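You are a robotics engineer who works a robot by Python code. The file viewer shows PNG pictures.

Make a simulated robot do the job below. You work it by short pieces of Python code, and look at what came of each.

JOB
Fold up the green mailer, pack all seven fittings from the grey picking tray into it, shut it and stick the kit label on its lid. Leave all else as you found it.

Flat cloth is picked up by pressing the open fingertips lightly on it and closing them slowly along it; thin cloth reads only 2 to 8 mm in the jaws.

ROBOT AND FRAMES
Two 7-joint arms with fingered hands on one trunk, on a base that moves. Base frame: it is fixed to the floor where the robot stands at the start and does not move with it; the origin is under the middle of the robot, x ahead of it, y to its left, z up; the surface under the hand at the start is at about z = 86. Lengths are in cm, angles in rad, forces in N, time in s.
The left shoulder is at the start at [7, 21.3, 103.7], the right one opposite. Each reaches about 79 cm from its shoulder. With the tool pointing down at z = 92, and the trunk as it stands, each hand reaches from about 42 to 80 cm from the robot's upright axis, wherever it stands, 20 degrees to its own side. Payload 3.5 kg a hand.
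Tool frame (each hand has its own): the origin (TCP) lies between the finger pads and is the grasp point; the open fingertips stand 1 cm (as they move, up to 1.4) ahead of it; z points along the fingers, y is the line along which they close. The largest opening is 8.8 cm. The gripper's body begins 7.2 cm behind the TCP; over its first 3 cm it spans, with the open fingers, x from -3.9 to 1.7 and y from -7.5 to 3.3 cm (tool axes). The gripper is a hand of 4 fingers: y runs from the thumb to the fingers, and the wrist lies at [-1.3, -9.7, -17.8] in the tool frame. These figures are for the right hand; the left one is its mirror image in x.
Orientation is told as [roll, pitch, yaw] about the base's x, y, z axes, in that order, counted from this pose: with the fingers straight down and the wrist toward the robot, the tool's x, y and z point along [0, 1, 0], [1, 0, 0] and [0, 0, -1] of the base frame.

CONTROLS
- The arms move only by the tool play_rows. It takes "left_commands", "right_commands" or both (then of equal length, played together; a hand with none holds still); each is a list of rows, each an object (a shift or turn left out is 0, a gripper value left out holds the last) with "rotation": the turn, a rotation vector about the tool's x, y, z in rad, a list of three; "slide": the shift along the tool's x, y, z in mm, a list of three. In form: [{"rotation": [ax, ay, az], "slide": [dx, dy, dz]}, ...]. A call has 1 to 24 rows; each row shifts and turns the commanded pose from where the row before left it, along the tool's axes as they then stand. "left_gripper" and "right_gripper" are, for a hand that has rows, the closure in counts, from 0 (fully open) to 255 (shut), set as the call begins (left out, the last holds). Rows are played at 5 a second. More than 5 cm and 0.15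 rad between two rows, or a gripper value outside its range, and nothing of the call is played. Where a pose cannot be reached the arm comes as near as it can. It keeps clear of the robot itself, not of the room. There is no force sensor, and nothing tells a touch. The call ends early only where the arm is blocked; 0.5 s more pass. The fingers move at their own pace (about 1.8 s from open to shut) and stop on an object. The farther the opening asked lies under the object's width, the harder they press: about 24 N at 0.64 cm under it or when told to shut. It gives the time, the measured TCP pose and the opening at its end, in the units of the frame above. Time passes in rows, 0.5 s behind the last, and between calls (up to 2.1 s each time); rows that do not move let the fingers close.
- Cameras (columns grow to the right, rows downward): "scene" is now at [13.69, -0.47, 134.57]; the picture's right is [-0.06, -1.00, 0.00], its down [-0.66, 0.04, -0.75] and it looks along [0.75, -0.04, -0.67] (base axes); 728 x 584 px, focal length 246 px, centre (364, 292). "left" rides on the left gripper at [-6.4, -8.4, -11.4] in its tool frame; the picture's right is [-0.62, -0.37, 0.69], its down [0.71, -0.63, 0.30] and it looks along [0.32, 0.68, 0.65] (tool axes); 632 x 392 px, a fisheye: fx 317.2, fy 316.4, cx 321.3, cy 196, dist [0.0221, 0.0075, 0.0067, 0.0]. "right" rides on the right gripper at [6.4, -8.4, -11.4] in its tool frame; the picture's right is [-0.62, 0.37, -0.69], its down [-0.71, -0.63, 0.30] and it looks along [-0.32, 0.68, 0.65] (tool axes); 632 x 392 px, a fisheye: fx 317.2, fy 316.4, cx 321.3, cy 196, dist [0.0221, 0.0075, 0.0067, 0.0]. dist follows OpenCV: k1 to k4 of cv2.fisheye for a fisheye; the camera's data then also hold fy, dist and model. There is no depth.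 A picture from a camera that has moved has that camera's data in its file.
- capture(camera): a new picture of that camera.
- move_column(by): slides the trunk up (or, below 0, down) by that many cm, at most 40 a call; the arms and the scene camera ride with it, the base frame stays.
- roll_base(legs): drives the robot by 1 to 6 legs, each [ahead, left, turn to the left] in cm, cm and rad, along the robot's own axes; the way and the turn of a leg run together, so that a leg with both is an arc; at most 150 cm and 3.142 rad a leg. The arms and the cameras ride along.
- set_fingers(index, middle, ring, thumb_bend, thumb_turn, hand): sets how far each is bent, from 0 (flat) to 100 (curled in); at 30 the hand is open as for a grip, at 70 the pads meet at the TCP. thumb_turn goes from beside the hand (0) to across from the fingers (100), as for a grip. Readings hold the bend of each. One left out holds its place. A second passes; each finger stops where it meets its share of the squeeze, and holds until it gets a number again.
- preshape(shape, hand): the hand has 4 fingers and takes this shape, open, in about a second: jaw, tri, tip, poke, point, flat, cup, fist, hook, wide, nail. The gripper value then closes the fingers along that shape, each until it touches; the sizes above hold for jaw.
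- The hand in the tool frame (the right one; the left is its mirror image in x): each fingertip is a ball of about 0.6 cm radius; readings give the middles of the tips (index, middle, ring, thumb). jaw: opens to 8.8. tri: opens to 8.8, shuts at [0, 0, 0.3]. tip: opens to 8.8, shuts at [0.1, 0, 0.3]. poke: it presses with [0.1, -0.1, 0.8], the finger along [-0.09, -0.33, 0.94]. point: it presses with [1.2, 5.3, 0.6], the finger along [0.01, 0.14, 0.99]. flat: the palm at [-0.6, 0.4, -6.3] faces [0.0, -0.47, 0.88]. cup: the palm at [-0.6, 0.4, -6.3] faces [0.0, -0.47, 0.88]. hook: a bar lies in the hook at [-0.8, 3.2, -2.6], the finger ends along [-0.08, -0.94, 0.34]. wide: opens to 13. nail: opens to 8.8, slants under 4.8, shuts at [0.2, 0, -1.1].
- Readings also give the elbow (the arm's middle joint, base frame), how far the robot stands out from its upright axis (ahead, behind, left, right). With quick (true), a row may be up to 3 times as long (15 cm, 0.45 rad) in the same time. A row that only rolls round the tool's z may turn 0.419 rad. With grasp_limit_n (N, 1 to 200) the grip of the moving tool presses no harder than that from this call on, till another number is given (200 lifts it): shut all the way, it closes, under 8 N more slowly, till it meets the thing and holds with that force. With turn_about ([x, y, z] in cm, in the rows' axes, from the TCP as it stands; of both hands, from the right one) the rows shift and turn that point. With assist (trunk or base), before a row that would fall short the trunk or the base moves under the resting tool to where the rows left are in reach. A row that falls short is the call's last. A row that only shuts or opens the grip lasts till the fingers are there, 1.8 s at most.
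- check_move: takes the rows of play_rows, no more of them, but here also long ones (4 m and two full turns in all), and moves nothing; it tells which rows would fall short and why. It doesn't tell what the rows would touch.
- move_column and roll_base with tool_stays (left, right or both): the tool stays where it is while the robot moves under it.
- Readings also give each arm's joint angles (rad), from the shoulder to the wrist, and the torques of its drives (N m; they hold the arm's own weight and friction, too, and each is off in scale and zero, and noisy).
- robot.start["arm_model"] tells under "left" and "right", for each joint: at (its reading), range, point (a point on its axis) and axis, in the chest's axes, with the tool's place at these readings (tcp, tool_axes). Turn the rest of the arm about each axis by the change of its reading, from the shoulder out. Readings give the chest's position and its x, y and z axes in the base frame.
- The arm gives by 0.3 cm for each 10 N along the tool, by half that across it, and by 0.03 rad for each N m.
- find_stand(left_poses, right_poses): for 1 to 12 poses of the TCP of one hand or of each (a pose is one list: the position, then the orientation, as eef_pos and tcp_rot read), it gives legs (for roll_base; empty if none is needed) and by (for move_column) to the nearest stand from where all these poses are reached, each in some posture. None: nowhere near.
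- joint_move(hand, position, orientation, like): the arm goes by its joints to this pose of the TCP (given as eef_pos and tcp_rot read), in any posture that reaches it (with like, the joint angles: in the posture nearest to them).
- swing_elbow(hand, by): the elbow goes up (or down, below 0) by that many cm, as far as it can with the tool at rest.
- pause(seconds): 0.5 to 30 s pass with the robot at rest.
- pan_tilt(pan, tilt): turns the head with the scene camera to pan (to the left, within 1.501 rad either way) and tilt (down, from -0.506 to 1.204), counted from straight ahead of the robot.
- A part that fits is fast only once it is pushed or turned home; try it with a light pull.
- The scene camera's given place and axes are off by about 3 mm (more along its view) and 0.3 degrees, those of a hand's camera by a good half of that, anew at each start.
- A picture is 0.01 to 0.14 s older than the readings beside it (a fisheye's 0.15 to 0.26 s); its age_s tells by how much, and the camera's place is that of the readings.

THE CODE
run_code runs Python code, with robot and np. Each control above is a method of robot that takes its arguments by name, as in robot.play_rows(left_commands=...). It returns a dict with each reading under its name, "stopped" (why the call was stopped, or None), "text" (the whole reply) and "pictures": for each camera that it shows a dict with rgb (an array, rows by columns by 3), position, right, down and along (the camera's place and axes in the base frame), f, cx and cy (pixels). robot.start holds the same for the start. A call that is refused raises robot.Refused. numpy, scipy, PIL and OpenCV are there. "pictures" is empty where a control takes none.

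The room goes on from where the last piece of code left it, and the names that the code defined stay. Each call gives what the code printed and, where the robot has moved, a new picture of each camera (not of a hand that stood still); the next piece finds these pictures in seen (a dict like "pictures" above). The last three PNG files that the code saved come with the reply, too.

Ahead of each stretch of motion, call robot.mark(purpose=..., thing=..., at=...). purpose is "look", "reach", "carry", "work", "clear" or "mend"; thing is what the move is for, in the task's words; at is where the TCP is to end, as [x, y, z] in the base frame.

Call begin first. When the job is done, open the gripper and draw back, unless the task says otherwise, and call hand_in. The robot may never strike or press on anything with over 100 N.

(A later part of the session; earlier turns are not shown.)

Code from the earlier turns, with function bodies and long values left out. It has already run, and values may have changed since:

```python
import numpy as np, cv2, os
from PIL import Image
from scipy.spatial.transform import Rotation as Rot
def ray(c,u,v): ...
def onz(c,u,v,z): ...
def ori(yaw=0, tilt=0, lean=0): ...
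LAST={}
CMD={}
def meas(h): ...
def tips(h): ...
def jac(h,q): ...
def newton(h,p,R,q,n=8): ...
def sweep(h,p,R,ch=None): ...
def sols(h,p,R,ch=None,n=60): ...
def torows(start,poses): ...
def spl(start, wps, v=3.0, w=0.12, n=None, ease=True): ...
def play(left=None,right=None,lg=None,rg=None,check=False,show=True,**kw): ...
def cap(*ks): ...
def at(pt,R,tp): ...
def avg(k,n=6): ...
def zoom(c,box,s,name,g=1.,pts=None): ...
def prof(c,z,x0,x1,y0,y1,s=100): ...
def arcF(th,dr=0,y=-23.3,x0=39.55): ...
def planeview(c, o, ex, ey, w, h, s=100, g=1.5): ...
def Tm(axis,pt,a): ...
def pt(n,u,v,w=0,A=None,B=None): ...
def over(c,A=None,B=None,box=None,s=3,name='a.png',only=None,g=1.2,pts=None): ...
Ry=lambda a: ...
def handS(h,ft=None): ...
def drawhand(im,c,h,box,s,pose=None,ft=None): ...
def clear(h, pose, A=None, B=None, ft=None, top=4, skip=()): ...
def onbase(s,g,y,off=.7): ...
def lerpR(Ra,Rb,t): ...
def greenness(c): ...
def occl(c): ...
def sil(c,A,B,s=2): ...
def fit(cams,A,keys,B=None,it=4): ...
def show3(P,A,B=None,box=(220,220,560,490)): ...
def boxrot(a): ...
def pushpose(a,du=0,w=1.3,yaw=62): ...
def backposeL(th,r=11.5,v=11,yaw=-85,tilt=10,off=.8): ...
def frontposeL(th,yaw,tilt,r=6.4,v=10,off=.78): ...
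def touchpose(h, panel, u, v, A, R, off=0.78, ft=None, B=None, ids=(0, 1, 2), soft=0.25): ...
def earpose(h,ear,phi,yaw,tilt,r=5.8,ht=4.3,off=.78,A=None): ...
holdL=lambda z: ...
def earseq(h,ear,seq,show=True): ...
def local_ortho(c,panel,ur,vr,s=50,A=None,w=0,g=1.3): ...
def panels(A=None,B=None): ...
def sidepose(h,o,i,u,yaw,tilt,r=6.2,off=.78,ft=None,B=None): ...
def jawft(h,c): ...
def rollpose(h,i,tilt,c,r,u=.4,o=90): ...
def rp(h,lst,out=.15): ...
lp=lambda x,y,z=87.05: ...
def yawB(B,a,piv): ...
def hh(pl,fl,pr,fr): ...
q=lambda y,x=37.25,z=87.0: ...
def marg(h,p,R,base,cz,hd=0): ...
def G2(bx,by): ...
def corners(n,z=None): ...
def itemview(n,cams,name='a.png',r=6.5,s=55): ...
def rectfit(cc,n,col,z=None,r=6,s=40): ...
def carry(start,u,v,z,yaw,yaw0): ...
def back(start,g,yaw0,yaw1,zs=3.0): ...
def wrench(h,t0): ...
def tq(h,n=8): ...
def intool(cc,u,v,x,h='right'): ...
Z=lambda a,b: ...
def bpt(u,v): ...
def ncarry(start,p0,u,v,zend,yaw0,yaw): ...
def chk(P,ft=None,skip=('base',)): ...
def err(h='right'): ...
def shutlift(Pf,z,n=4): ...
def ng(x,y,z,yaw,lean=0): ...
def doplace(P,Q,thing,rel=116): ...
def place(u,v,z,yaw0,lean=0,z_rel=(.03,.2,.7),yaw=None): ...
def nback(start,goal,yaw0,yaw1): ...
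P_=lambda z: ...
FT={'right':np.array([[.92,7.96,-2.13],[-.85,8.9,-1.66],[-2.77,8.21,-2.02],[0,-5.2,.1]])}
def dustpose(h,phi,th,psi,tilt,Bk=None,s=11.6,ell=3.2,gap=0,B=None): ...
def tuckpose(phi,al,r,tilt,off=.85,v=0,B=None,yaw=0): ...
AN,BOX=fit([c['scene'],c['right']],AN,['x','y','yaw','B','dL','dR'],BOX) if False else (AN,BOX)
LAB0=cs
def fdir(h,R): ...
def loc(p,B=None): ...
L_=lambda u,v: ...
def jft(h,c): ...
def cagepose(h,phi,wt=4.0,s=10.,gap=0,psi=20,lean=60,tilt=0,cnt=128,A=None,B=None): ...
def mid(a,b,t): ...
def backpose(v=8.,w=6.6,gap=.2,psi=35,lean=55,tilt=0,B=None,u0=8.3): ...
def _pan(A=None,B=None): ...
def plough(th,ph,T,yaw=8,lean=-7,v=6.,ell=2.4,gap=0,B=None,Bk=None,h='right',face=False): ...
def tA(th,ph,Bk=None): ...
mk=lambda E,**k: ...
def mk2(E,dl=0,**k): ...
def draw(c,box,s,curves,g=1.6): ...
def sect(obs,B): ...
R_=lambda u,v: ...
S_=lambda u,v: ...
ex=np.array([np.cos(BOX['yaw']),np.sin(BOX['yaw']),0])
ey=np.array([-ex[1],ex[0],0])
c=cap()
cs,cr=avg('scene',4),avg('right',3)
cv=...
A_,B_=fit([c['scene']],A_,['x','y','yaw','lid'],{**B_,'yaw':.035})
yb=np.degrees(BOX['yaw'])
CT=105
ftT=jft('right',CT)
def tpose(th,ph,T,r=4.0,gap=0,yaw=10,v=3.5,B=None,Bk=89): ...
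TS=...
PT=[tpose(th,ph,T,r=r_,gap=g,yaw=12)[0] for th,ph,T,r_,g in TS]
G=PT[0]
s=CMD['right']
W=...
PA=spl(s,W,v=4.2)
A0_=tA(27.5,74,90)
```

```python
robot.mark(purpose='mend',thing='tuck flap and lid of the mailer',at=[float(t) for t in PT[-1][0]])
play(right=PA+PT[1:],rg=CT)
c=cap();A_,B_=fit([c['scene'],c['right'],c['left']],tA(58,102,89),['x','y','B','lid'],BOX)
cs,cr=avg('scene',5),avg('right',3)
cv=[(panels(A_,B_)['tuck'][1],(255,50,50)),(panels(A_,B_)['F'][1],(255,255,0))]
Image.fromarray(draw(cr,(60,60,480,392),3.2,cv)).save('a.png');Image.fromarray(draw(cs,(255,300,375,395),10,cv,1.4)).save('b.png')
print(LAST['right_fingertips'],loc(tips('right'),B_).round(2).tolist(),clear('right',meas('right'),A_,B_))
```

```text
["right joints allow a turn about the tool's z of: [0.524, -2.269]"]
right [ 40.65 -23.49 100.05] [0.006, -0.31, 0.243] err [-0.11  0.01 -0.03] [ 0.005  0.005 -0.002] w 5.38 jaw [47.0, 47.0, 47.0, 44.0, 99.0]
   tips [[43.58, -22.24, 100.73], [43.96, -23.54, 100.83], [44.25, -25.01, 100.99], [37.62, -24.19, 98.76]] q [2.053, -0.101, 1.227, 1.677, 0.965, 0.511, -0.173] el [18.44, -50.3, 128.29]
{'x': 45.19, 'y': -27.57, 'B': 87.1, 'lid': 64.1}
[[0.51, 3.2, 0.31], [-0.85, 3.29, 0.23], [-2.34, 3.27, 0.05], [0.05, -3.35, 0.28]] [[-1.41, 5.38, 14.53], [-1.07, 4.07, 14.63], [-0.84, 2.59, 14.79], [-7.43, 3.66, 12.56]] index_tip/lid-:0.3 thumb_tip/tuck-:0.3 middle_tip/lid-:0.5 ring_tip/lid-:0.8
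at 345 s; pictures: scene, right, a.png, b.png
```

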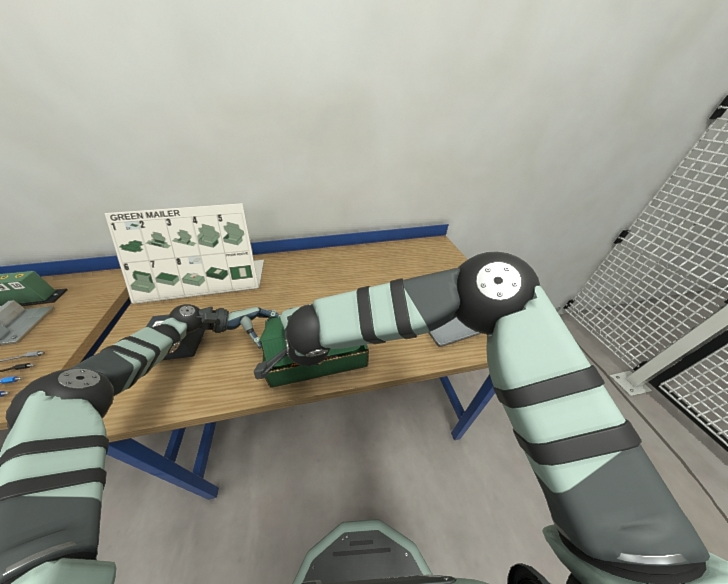

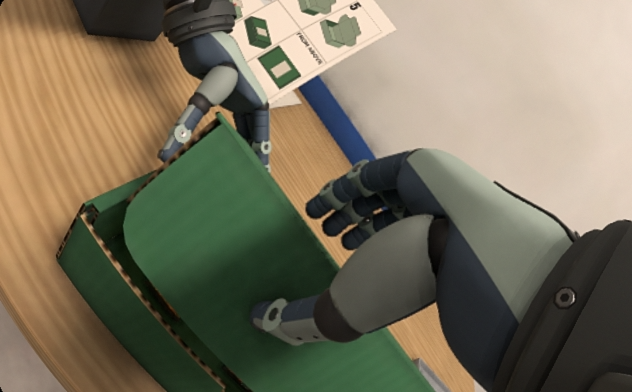

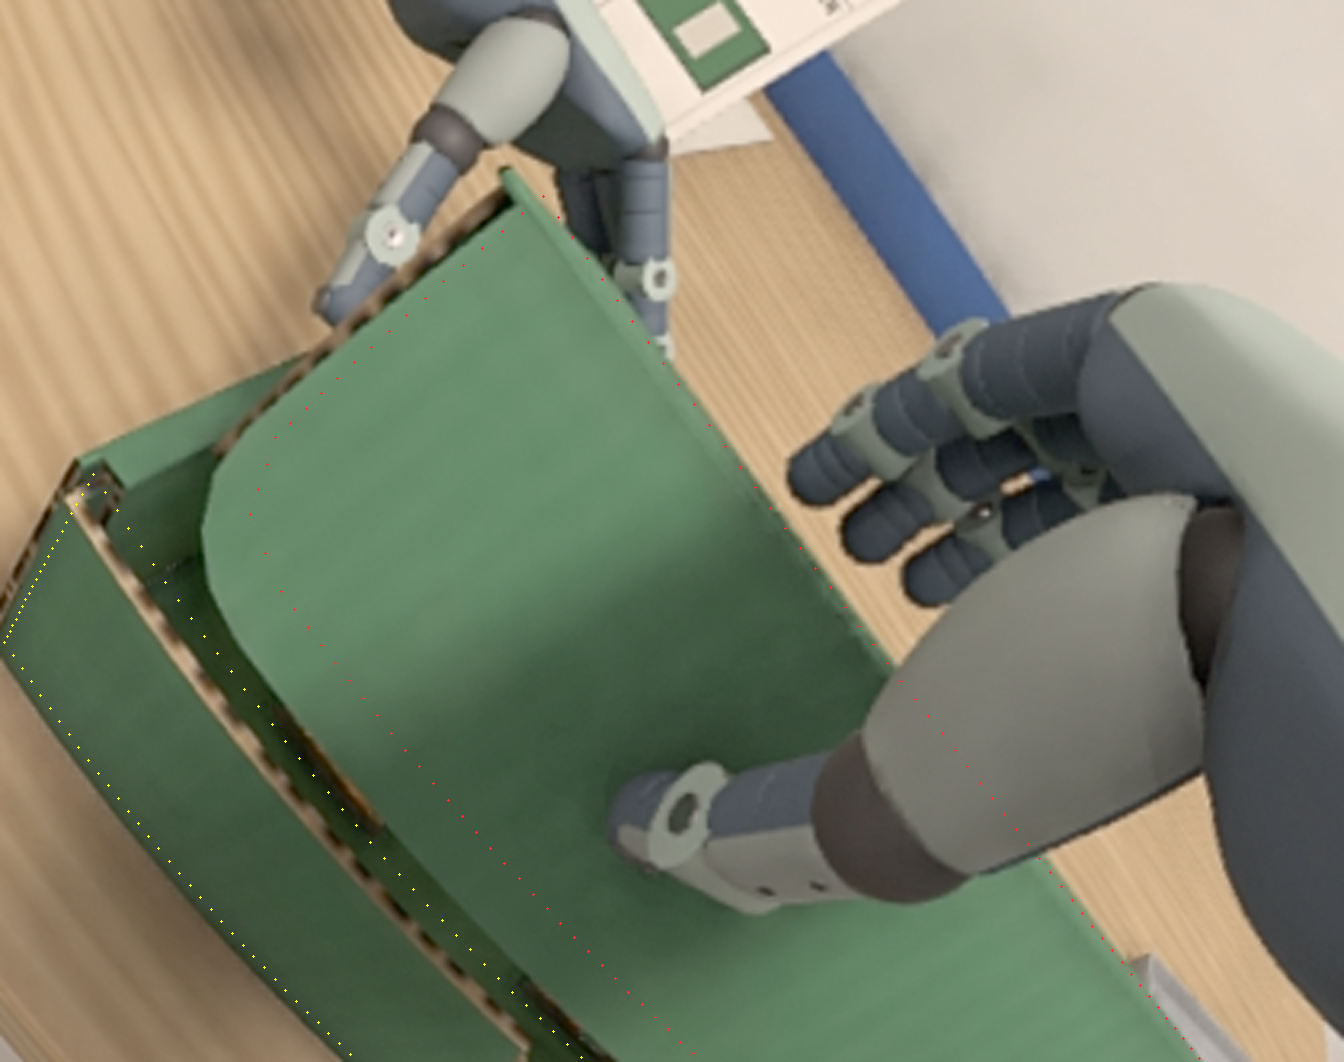

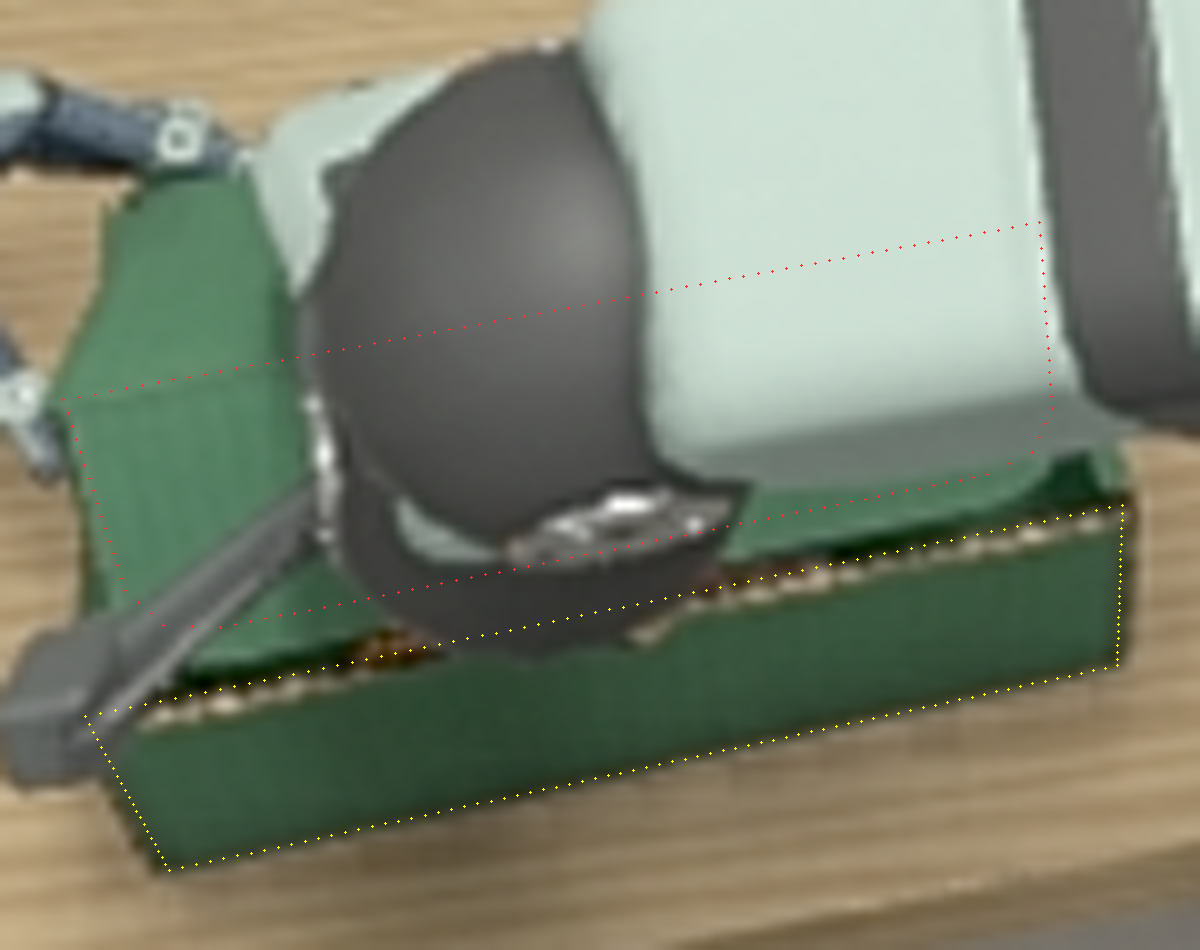

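```python
R_=lambda u,v:(cr,60+u/3.2-.5,60+v/3.2-.5);S_=lambda u,v:(cs,255+u/10-.5,300+v/10-.5)
T=np.linalg.inv(panels(AN,B_)['base'][0])
def ray2(o):
    c_,u,v=o;d=(T[:3,:3]@ray(c_,u,v))[[0,2]];return (T@np.r_[c_['position'],1])[[0,2]],d/np.linalg.norm(d)
def atw(o,w): a,d=ray2(o);return (a+d*(w-a[1])/d[1]).round(2)
print('wall',[atw(R_(*a),7.35)[0] for a in ((140,600),(300,805),(500,1020))],[atw(S_(*a),7.35)[0] for a in ((220,705),(790,582),(1060,530))])
print('crease',[sect([R_(*a),S_(*b)],B_).round(2).tolist() for a in ((590,275),(860,640)) for b in ((100,397),(280,370))],loc(pt('lid',32.05,0,0,A_,B_),B_).round(2))
C=loc(pt('lid',32.05,0,0,A_,B_),B_)[0,[0,2]]
for nm,o in (('r1',R_(300,715)),('r2',R_(590,1040)),('s1',S_(260,660)),('s2',S_(850,540))):
    a,d=ray2(o);b=(a-C)@d;t=-b+np.sqrt(b*b-((a-C)@(a-C)-7.05**2));E=a+d*t;print(nm,E.round(2),round(np.degrees(np.arctan2(-(E-C)[0],(E-C)[1]))-(A_['B']+A_['lid']-90),1))
```

```text
wall [np.float64(-8.75), np.float64(-8.72), np.float64(-8.74)] [np.float64(-8.55), np.float64(-8.38), np.float64(-8.48)]
crease [[-5.41, 15.46], [-5.75, 15.66], [-5.39, 15.44], [-5.73, 15.64]] [[-5.39 -0.   15.57]]
r1 [-8.95  9.48] 88.5
r2 [-9.14  9.6 ] 86.7
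s1 [-9.03  9.53] 87.7
s2 [-9.01  9.52] 87.9
at 345 s; pictures: none, as the robot has not moved
```

```python
p,R=CMD['right'];t0=p+R@ftT[3]
P=[at(t0+ex*du+[0,0,-dz],ori(yb+12,T_),ftT[3]) for du,dz,T_ in ((.35,.2,17),(.7,.5,16))]
robot.mark(purpose='work',thing='tuck flap and lid of the mailer',at=[float(t) for t in P[-1][0]])
play(right=P)
c=cap();A_,B_=fit([c['scene'],c['right'],c['left']],{**A_,'tuck':99},['x','y','B','lid'],B_)
cs,cr=avg('scene',5),avg('right',3)
cv=[(panels(A_,B_)['tuck'][1],(255,50,50)),(panels(A_,B_)['F'][1],(255,255,0))]
Image.fromarray(draw(cr,(60,60,480,392),3.2,cv)).save('a.png');Image.fromarray(draw(cs,(255,300,375,395),10,cv,1.4)).save('b.png')
print(LAST['right_fingertips'],loc(tips('right'),B_).round(2).tolist(),clear('right',meas('right'),A_,B_),loc(pt('tuck',39.1,0,-.16,A_,B_),B_).round(2))
```

```text
["right joints allow a turn about the tool's z of: [0.524, -2.269]"]
right [ 41.11 -23.38  99.45] [0.003, -0.275, 0.248] err [-0.4   0.08 -0.02] [0.002 0.005 0.002] w 5.24 jaw [47.0, 47.0, 47.0, 46.0, 100.0]
   tips [[44.05, -22.11, 100.02], [44.45, -23.41, 100.12], [44.75, -24.87, 100.28], [38.15, -24.15, 98.3]] q [2.037, -0.112, 1.218, 1.627, 0.942, 0.466, -0.215] el [18.69, -50.26, 127.5]
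{'x': 45.22, 'y': -27.69, 'B': 85.8, 'lid': 66.3}
[[0.51, 3.2, 0.31], [-0.85, 3.29, 0.23], [-2.34, 3.27, 0.05], [-0.02, -3.26, 0.28]] [[-0.96, 5.62, 13.82], [-0.61, 4.3, 13.92], [-0.37, 2.83, 14.08], [-6.94, 3.79, 12.1]] thumb_tip/tuck-:-0.3 index_tip/lid-:-0.1 middle_tip/lid-:0.2 ring_tip/lid-:0.4 [[-7.77 -0.    8.73]]
at 346 s; pictures: scene, right, a.png, b.png
```

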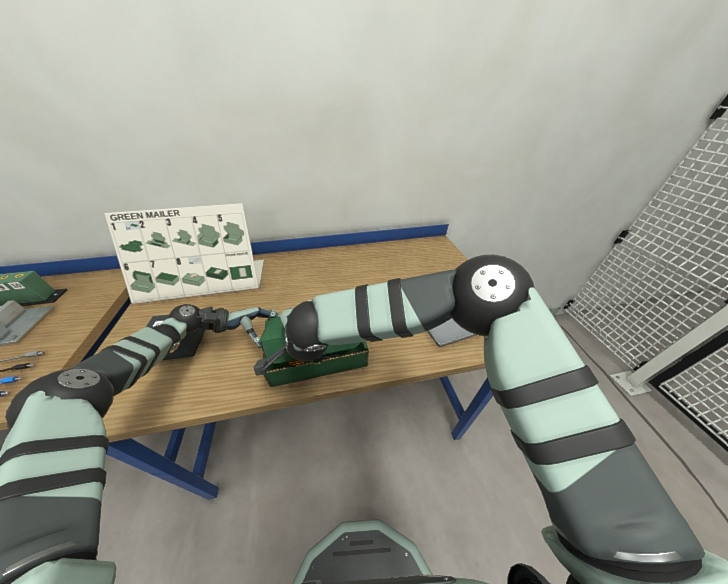

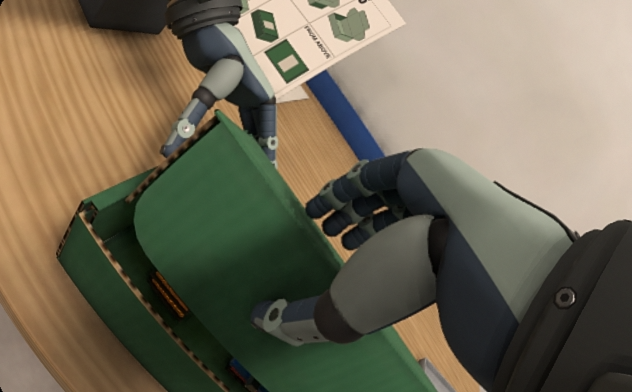

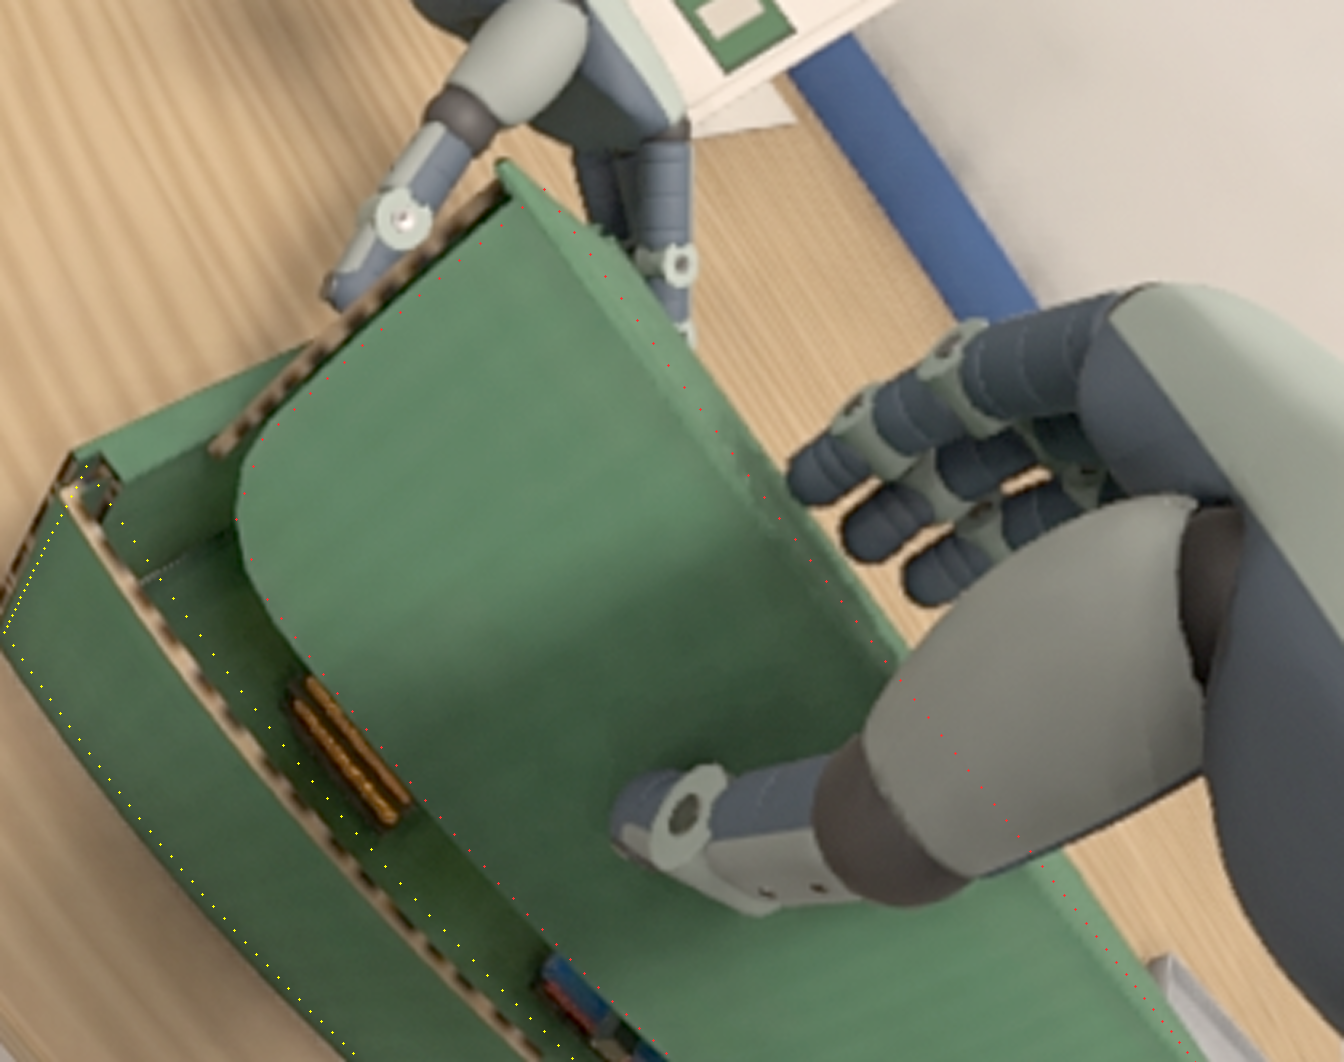

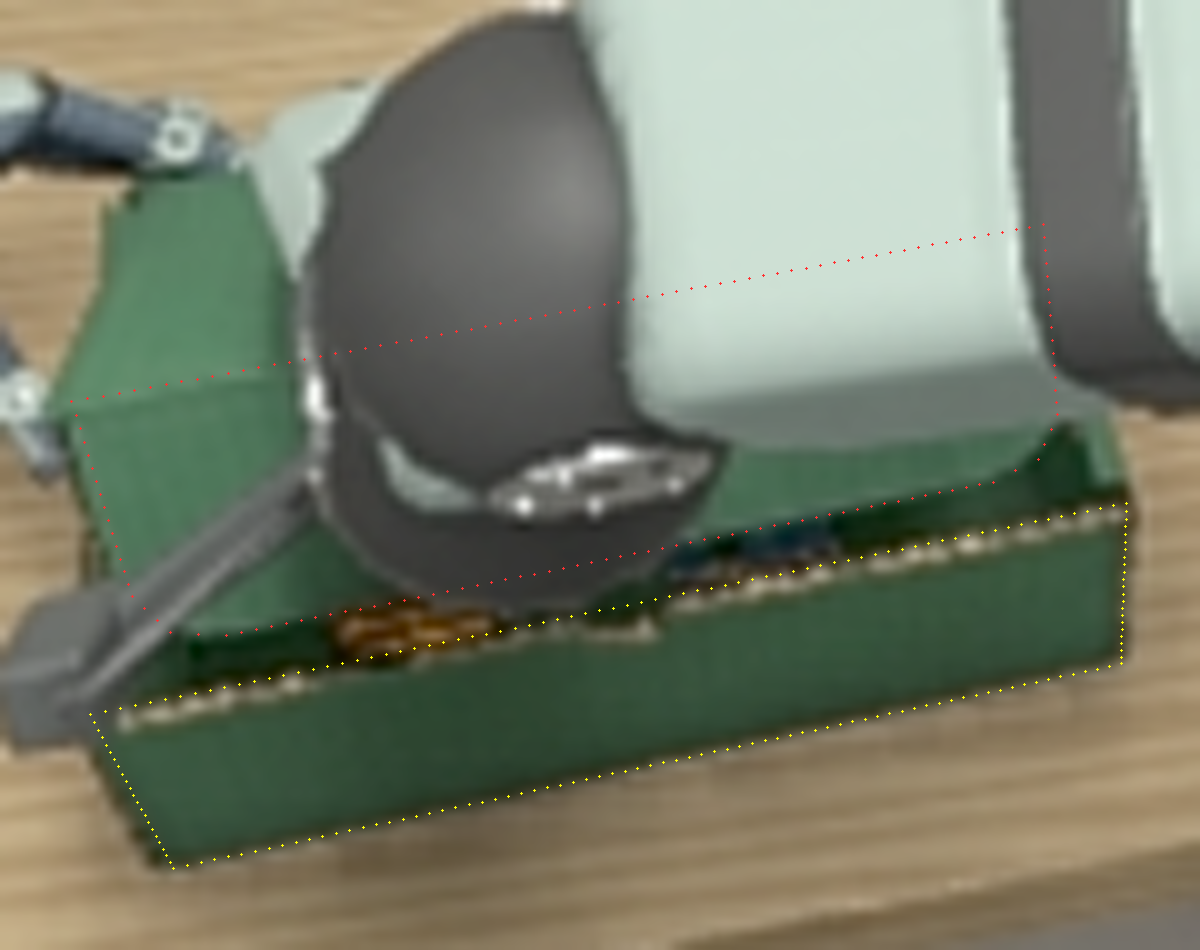

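```python
BOX.update(x=45.2,y=-27.6)
H=pt('lid',16.08,0,0,A_,B_);p,R=CMD['right']
def swing(p,R,deg):
    M=Rot.from_rotvec(-ey*np.radians(deg)).as_matrix();return (H+M@(p-H),M@R)
P1=[swing(p,R,d) for d in (2,4.6,7.2,9.4,10.8)]
t1=P1[-1][0]+P1[-1][1]@ftT[0];print('index',loc(t1).round(2),'thumb',loc(P1[-1][0]+P1[-1][1]@ftT[3]).round(2),'err',meas('right')[0]-p)
P2=[]
for k,(T_,dz,du) in enumerate(((24,.1,0),(20,.3,-.05),(17,.6,-.1),(15,1.0,-.2),(14,1.8,-.35),(14,2.6,-.5),(14,3.2,-.55),(14,3.6,-.6))):
    cn=max(0,CT-(k+1)*28.3);f=jft('right',cn);P2.append(at(t1+ex*du+[0,0,-dz],ori(yb+12,T_),f[0]));print(loc(P2[-1][0]+f[[0,3]]@P2[-1][1].T)[:,[0,2]].round(2).tolist())
play(right=P1+P2,check=True)
```

```text
index [[-1.43  5.43 11.83]] thumb [[-7.24  3.59  8.93]] err [-0.39974749  0.08165664 -0.0195065 ]
[[-1.43, 11.73], [-8.25, 8.69]]
[[-1.48, 11.53], [-9.39, 8.65]]
[[-1.53, 11.23], [-10.49, 8.5]]
[[-1.63, 10.83], [-11.33, 8.25]]
[[-1.78, 10.03], [-11.53, 7.62]]
[[-1.93, 9.23], [-11.68, 6.82]]
[[-1.98, 8.63], [-11.73, 6.22]]
[[-2.03, 8.23], [-11.78, 5.82]]
every row is in reach
right fingertips at the last pose, as now bent (base frame): [[41.3, -22.6, 93.9], [41.6, -24.0, 93.9], [41.9, -25.4, 94.2], [35.3, -24.6, 92.3]]
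at 346 s; pictures: scene
```

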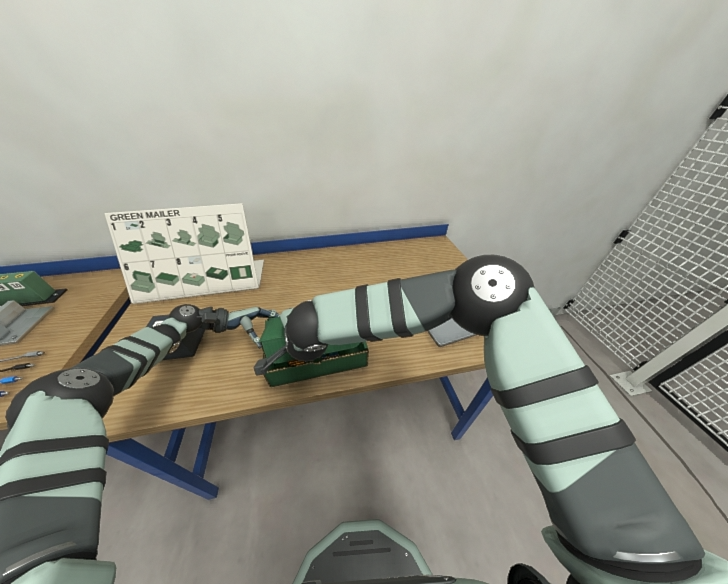

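```python
robot.mark(purpose='work',thing='lid of the mailer',at=[float(t) for t in P2[-1][0]])
play(right=P1,show=False);c1=cap('right')
play(right=P2,rg=0)
c=cap();A_,B_=fit([c['scene'],c['right'],c['left']],{**A_,'tuck':88,'lid':91,'B':88},['x','y','B','lid'],B_)
cs,cr,cl=avg('scene',3),avg('right',2),avg('left',2)
Image.fromarray(np.vstack([zoom(c1['right'],(0,60,480,392),2.2,None,1.6),zoom(cr,(0,60,480,392),2.2,None,1.6)])).save('a.png');zoom(cl,(200,100,632,392),3,'b.png',1.6)
print(LAST['right_fingertips'],loc(tips('right'),B_).round(2).tolist())
```

```text
["right joints allow a turn about the tool's z of: [0.349, -2.269]"]
["right joints allow a turn about the tool's z of: [0.524, -2.443]"]
right [ 38.38 -23.82  93.57] [0.004, -0.248, 0.243] err [0.05 0.12 0.11] [ 0.005 -0.003 -0.002] w 8.81 jaw [30.0, 29.0, 30.0, 29.0, 97.0]
   tips [[43.02, -22.1, 94.62], [43.53, -23.41, 94.6], [43.59, -24.86, 94.8], [33.71, -24.94, 92.31]] q [1.948, -0.136, 1.152, 1.721, 0.951, 0.59, -0.119] el [19.73, -49.83, 125.35]
{'x': 44.87, 'y': -27.69, 'B': 87.7, 'lid': 91.0}
[[0.55, 5.02, 0.19], [-0.84, 5.19, 0.25], [-2.26, 4.96, -0.02], [0.04, -4.96, 0.04]] [[-1.64, 5.66, 8.42], [-1.18, 4.33, 8.4], [-1.17, 2.88, 8.6], [-11.05, 3.17, 6.11]]
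at 349 s; pictures: scene, right, a.png, b.png
```

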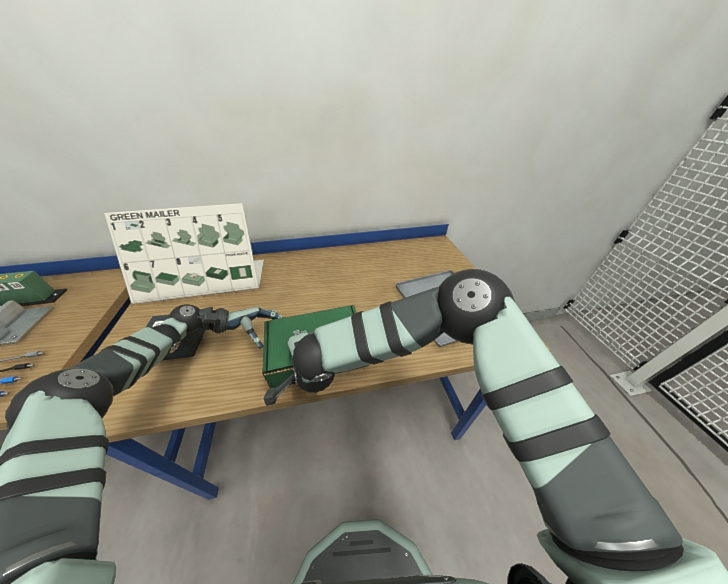

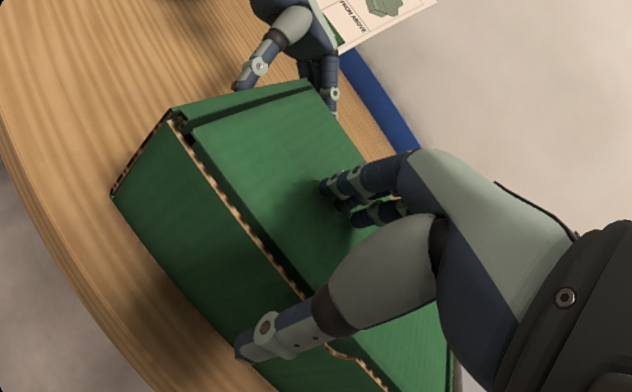

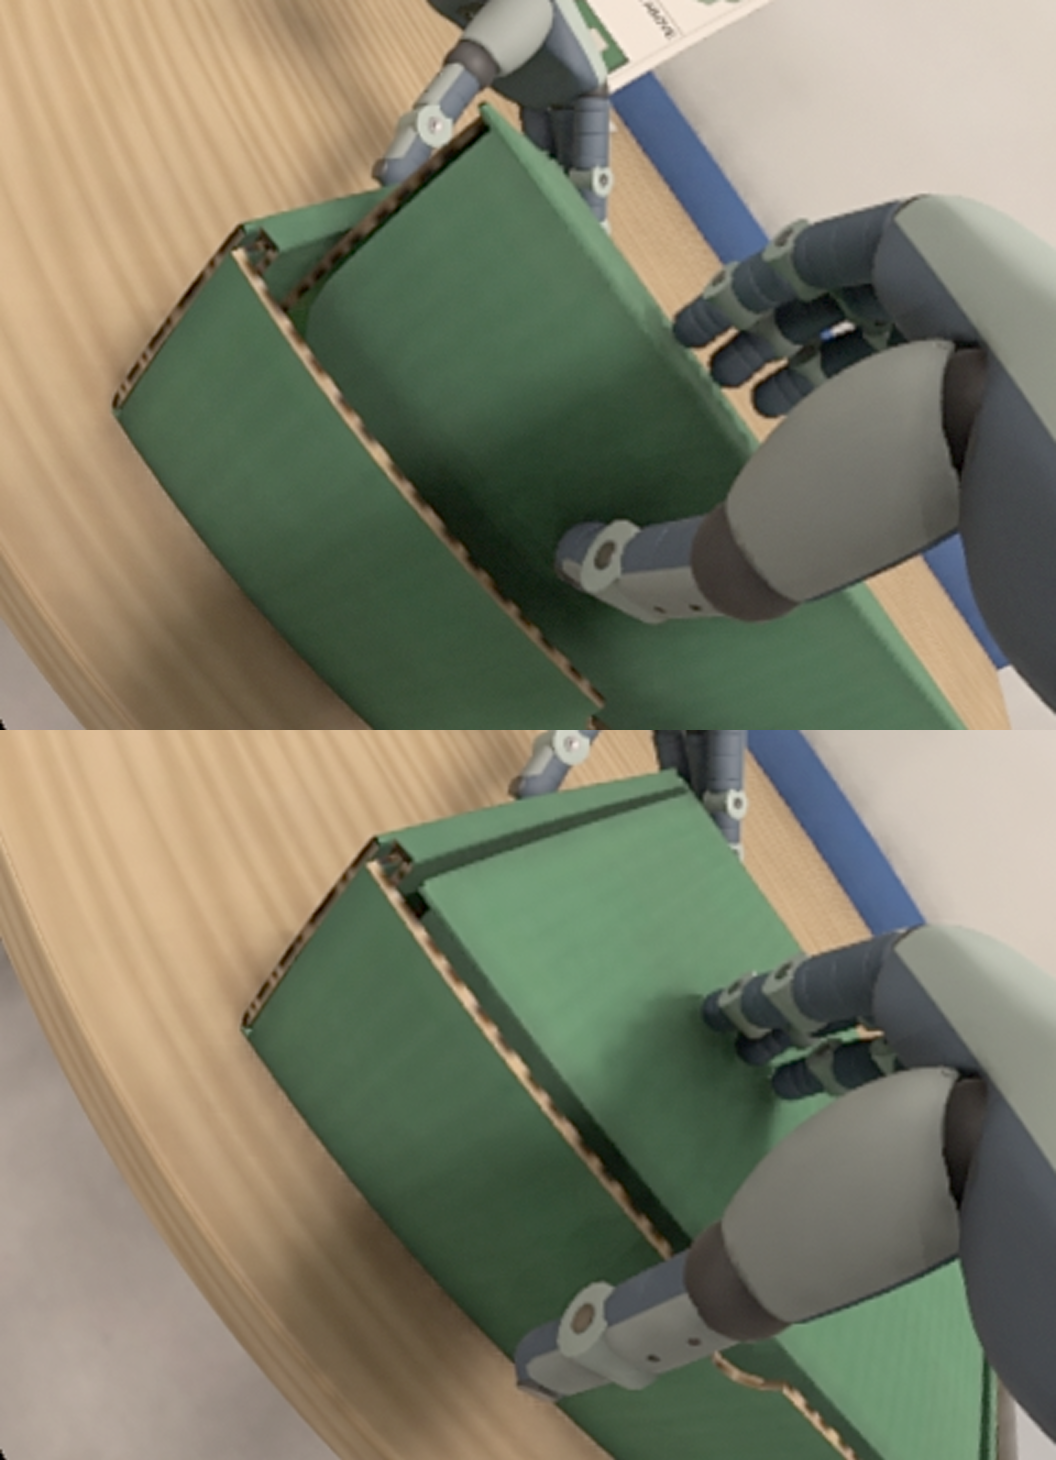

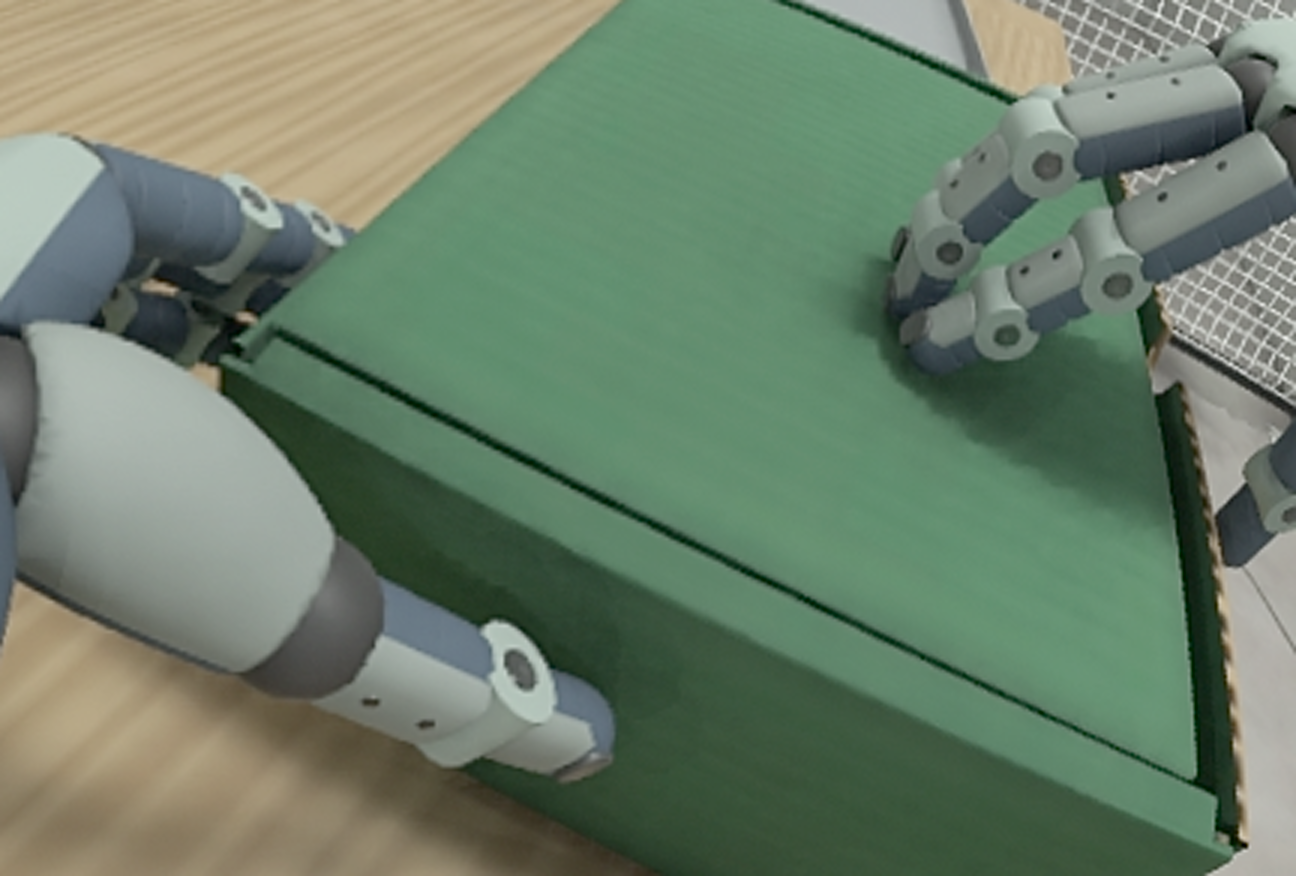

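```python
p,R=CMD['right'];cl0=cl
W=[(p+[-.1,-.2,2.0],R),(np.array([39.5,-29,99.5]),ori(yb+22,12)),(np.array([41.5,-41,101.5]),ori(yb+42,8))]
P=[(p+[0,0,-.25],R),(p+[0,0,-.25],R),(p+[0,0,.5],R)]+spl((p+[0,0,.5],R),W,v=4.2)
robot.mark(purpose='clear',thing='lid of the mailer',at=[float(t) for t in P[-1][0]])
play(right=P)
cs,cr,cl=avg('scene',4),avg('right',2),avg('left',2)
Image.fromarray(np.vstack([zoom(cl0,(200,100,632,392),2.4,None,1.6),zoom(cl,(200,100,632,392),2.4,None,1.6)])).save('a.png');zoom(cs,(245,285,385,400),8,'b.png',1.4)
```

```text
["right joints allow a turn about the tool's z of: [2.094, -3.316]"]
right [ 41.51 -40.98 101.45] [0.002, -0.148, 0.774] err [ 0.01  0.02 -0.05] [ 0.007 -0.005  0.004] w 8.8 jaw [30.0, 30.0, 30.0, 30.0, 97.0]
   tips [[44.65, -37.19, 101.98], [45.57, -38.2, 101.77], [46.6, -39.17, 102.2], [37.98, -44.38, 100.68]] q [2.089, 0.553, 1.063, 1.754, 0.499, -0.117, -1.138] el [12.93, -69.03, 127.15]
at 352 s; pictures: scene, right, a.png, b.png
```

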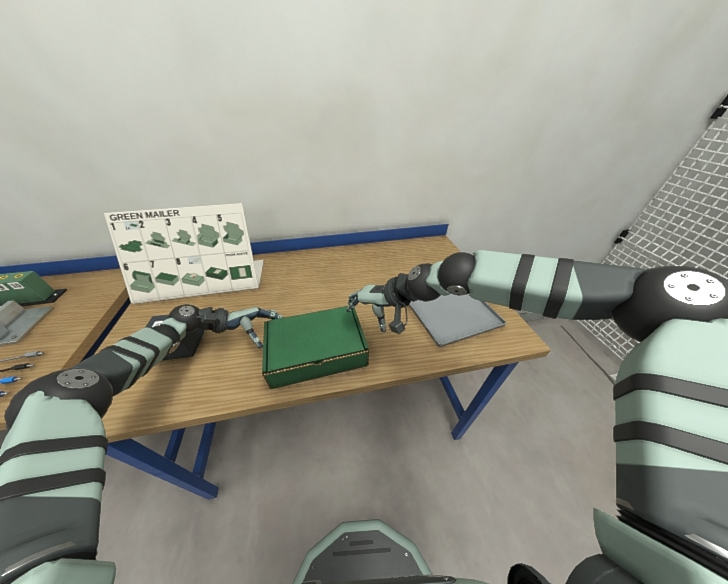

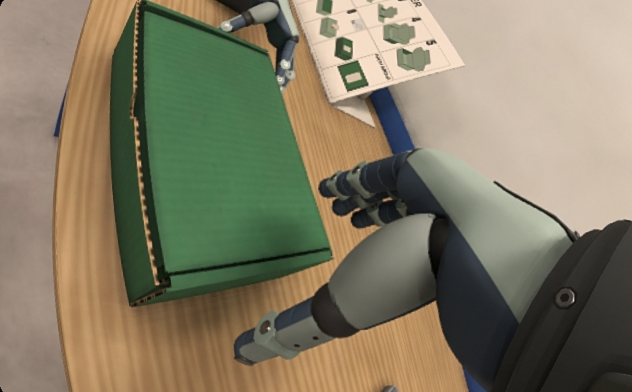

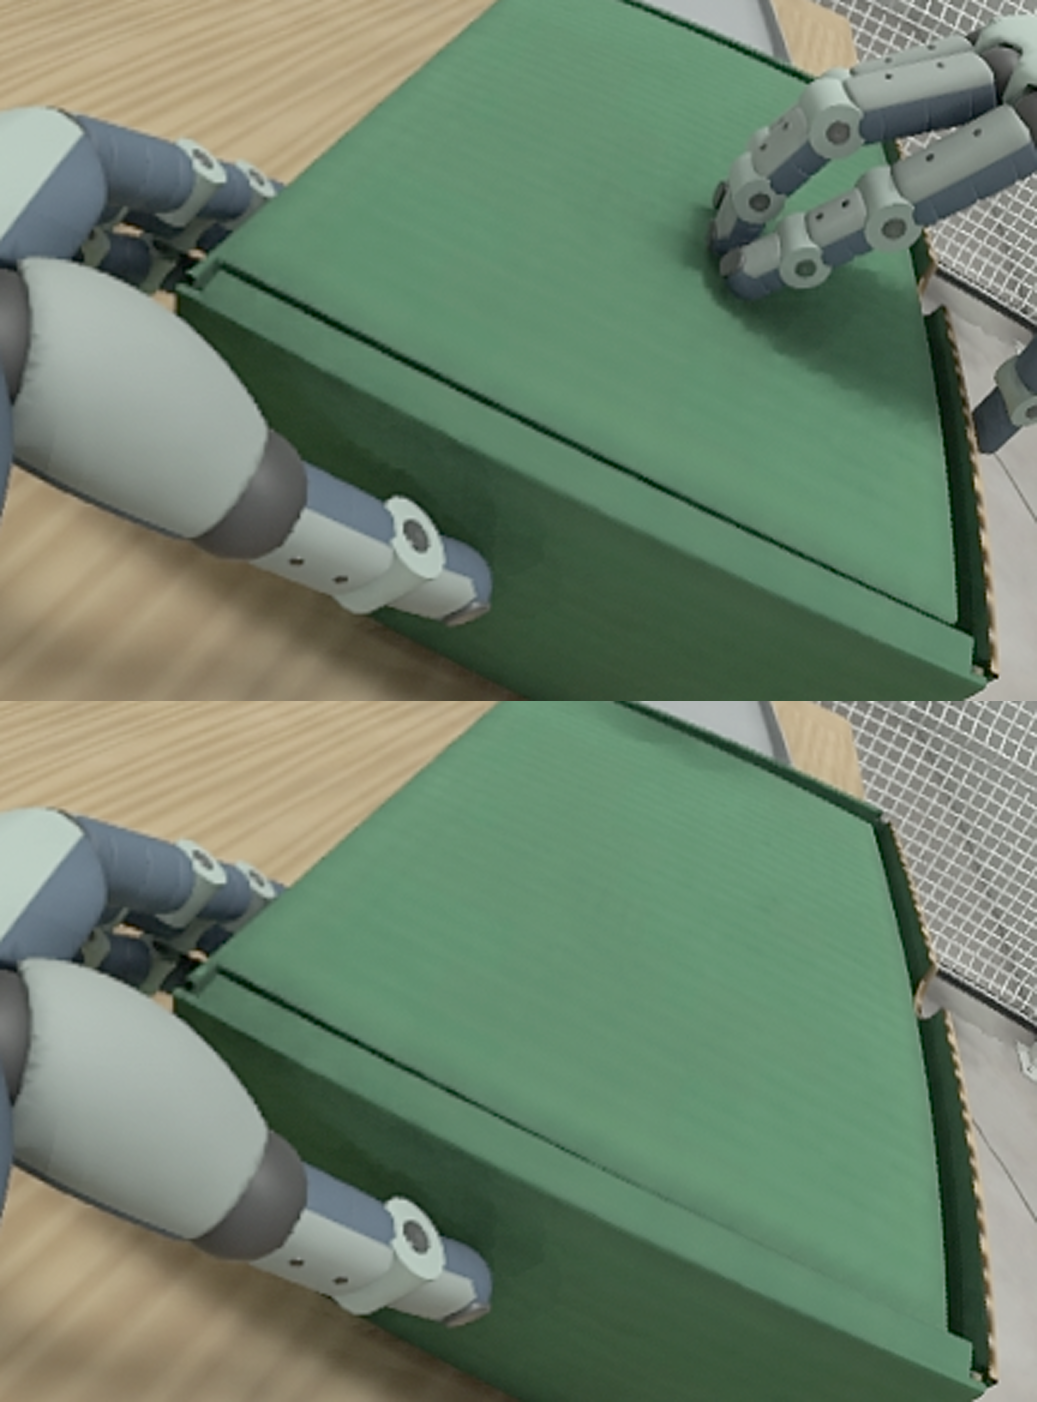

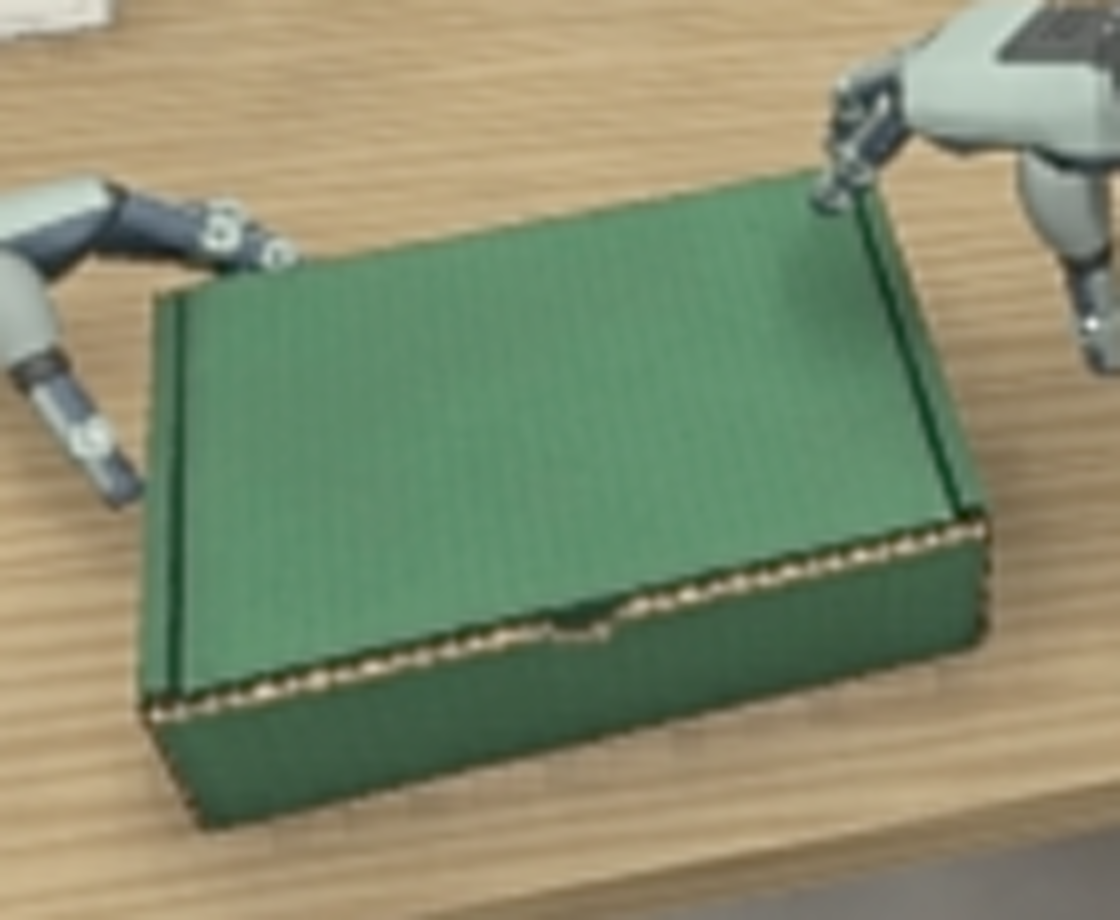

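```python
Z=lambda u,v:(LAB0,160+u/12-.5,295+v/12-.5)
for z in (92.5,92.9,93.3):
    print(z,[onz(*Z(*a),z).round(1).tolist() for a in ((142,637),(510,642),(738,238),(410,238))],'stand',[onz(*Z(*a),z).round(1).tolist() for a in ((150,515),(680,515),(860,175),(395,175))])
print('foot',[onz(*Z(*a),86.05).round(1).tolist() for a in ((300,700),(790,700),(955,360))])
zoom(cr,(290,0,480,135),7,'a.png',1.)
PS=[('left',(np.array([49,13,93.]),ori(0,58))),('left',(np.array([40,-29.5,97.]),ori(2,62))),('left',(np.array([33,-29.5,99.]),ori(2,55))),('right',(np.array([47,-32,95.]),ori(50,0)))]
for bs,cz,hd in (((-12,-30),115.6,-.15),((-12,-30),105,-.15),((-12,-30),95,-.15),((-18,-30),115.6,0),((-18,-36),115.6,.1),((-14,-42),115.6,0),((-16,-42),115.6,-.15),((-12,-50),115.6,-.15),((-14,-42),105,0),((-16,-34),105,0)):
    print(bs,cz,hd,[marg(h,*P,bs,cz,hd) for h,P in PS])
```

```text
92.5 [[48.3, 17.8, 92.5], [47.7, 9.7, 92.5], [59.8, 9.4, 92.5], [60.2, 17.5, 92.5]] stand [[51.7, 19.4, 92.5], [51.1, 7.4, 92.5], [61.9, 7.1, 92.5], [62.5, 18.9, 92.5]]
92.9 [[48.0, 17.5, 92.9], [47.4, 9.4, 92.9], [59.4, 9.1, 92.9], [59.9, 17.2, 92.9]] stand [[51.4, 19.1, 92.9], [50.8, 7.1, 92.9], [61.5, 6.8, 92.9], [62.1, 18.6, 92.9]]
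93.3 [[47.7, 17.1, 93.3], [47.1, 9.1, 93.3], [59.0, 8.8, 93.3], [59.5, 16.8, 93.3]] stand [[51.0, 18.7, 93.3], [50.4, 6.8, 93.3], [61.1, 6.5, 93.3], [61.7, 18.2, 93.3]]
foot [[51.1, 18.9, 86.0], [50.5, 7.1, 86.0], [61.3, 6.6, 86.0]]
(-12, -30) 115.6 -0.15 ['0.49', 'X1', 'X2', '0.49']
(-12, -30) 105 -0.15 ['0.72', '0.01', 'X1', '0.46']
(-12, -30) 95 -0.15 ['0.63', '0.10', 'X1', '0.35']
(-18, -30) 115.6 0 ['0.65', '0.25', '0.11', '0.55']
(-18, -36) 115.6 0.1 ['0.68', '0.32', '0.22', '0.57']
(-14, -42) 115.6 0 ['0.61', '0.13', '0.05', '0.32']
(-16, -42) 115.6 -0.15 ['0.54', '0.10', '0.02', 'X1']
(-12, -50) 115.6 -0.15 ['0.21', '0.09', 'X2', 'X2']
(-14, -42) 105 0 ['0.84', '0.22', 'X1', '0.27']
(-16, -34) 105 0 ['0.89', '0.28', '0.13', '0.47']
at 352 s; pictures: a.png
```

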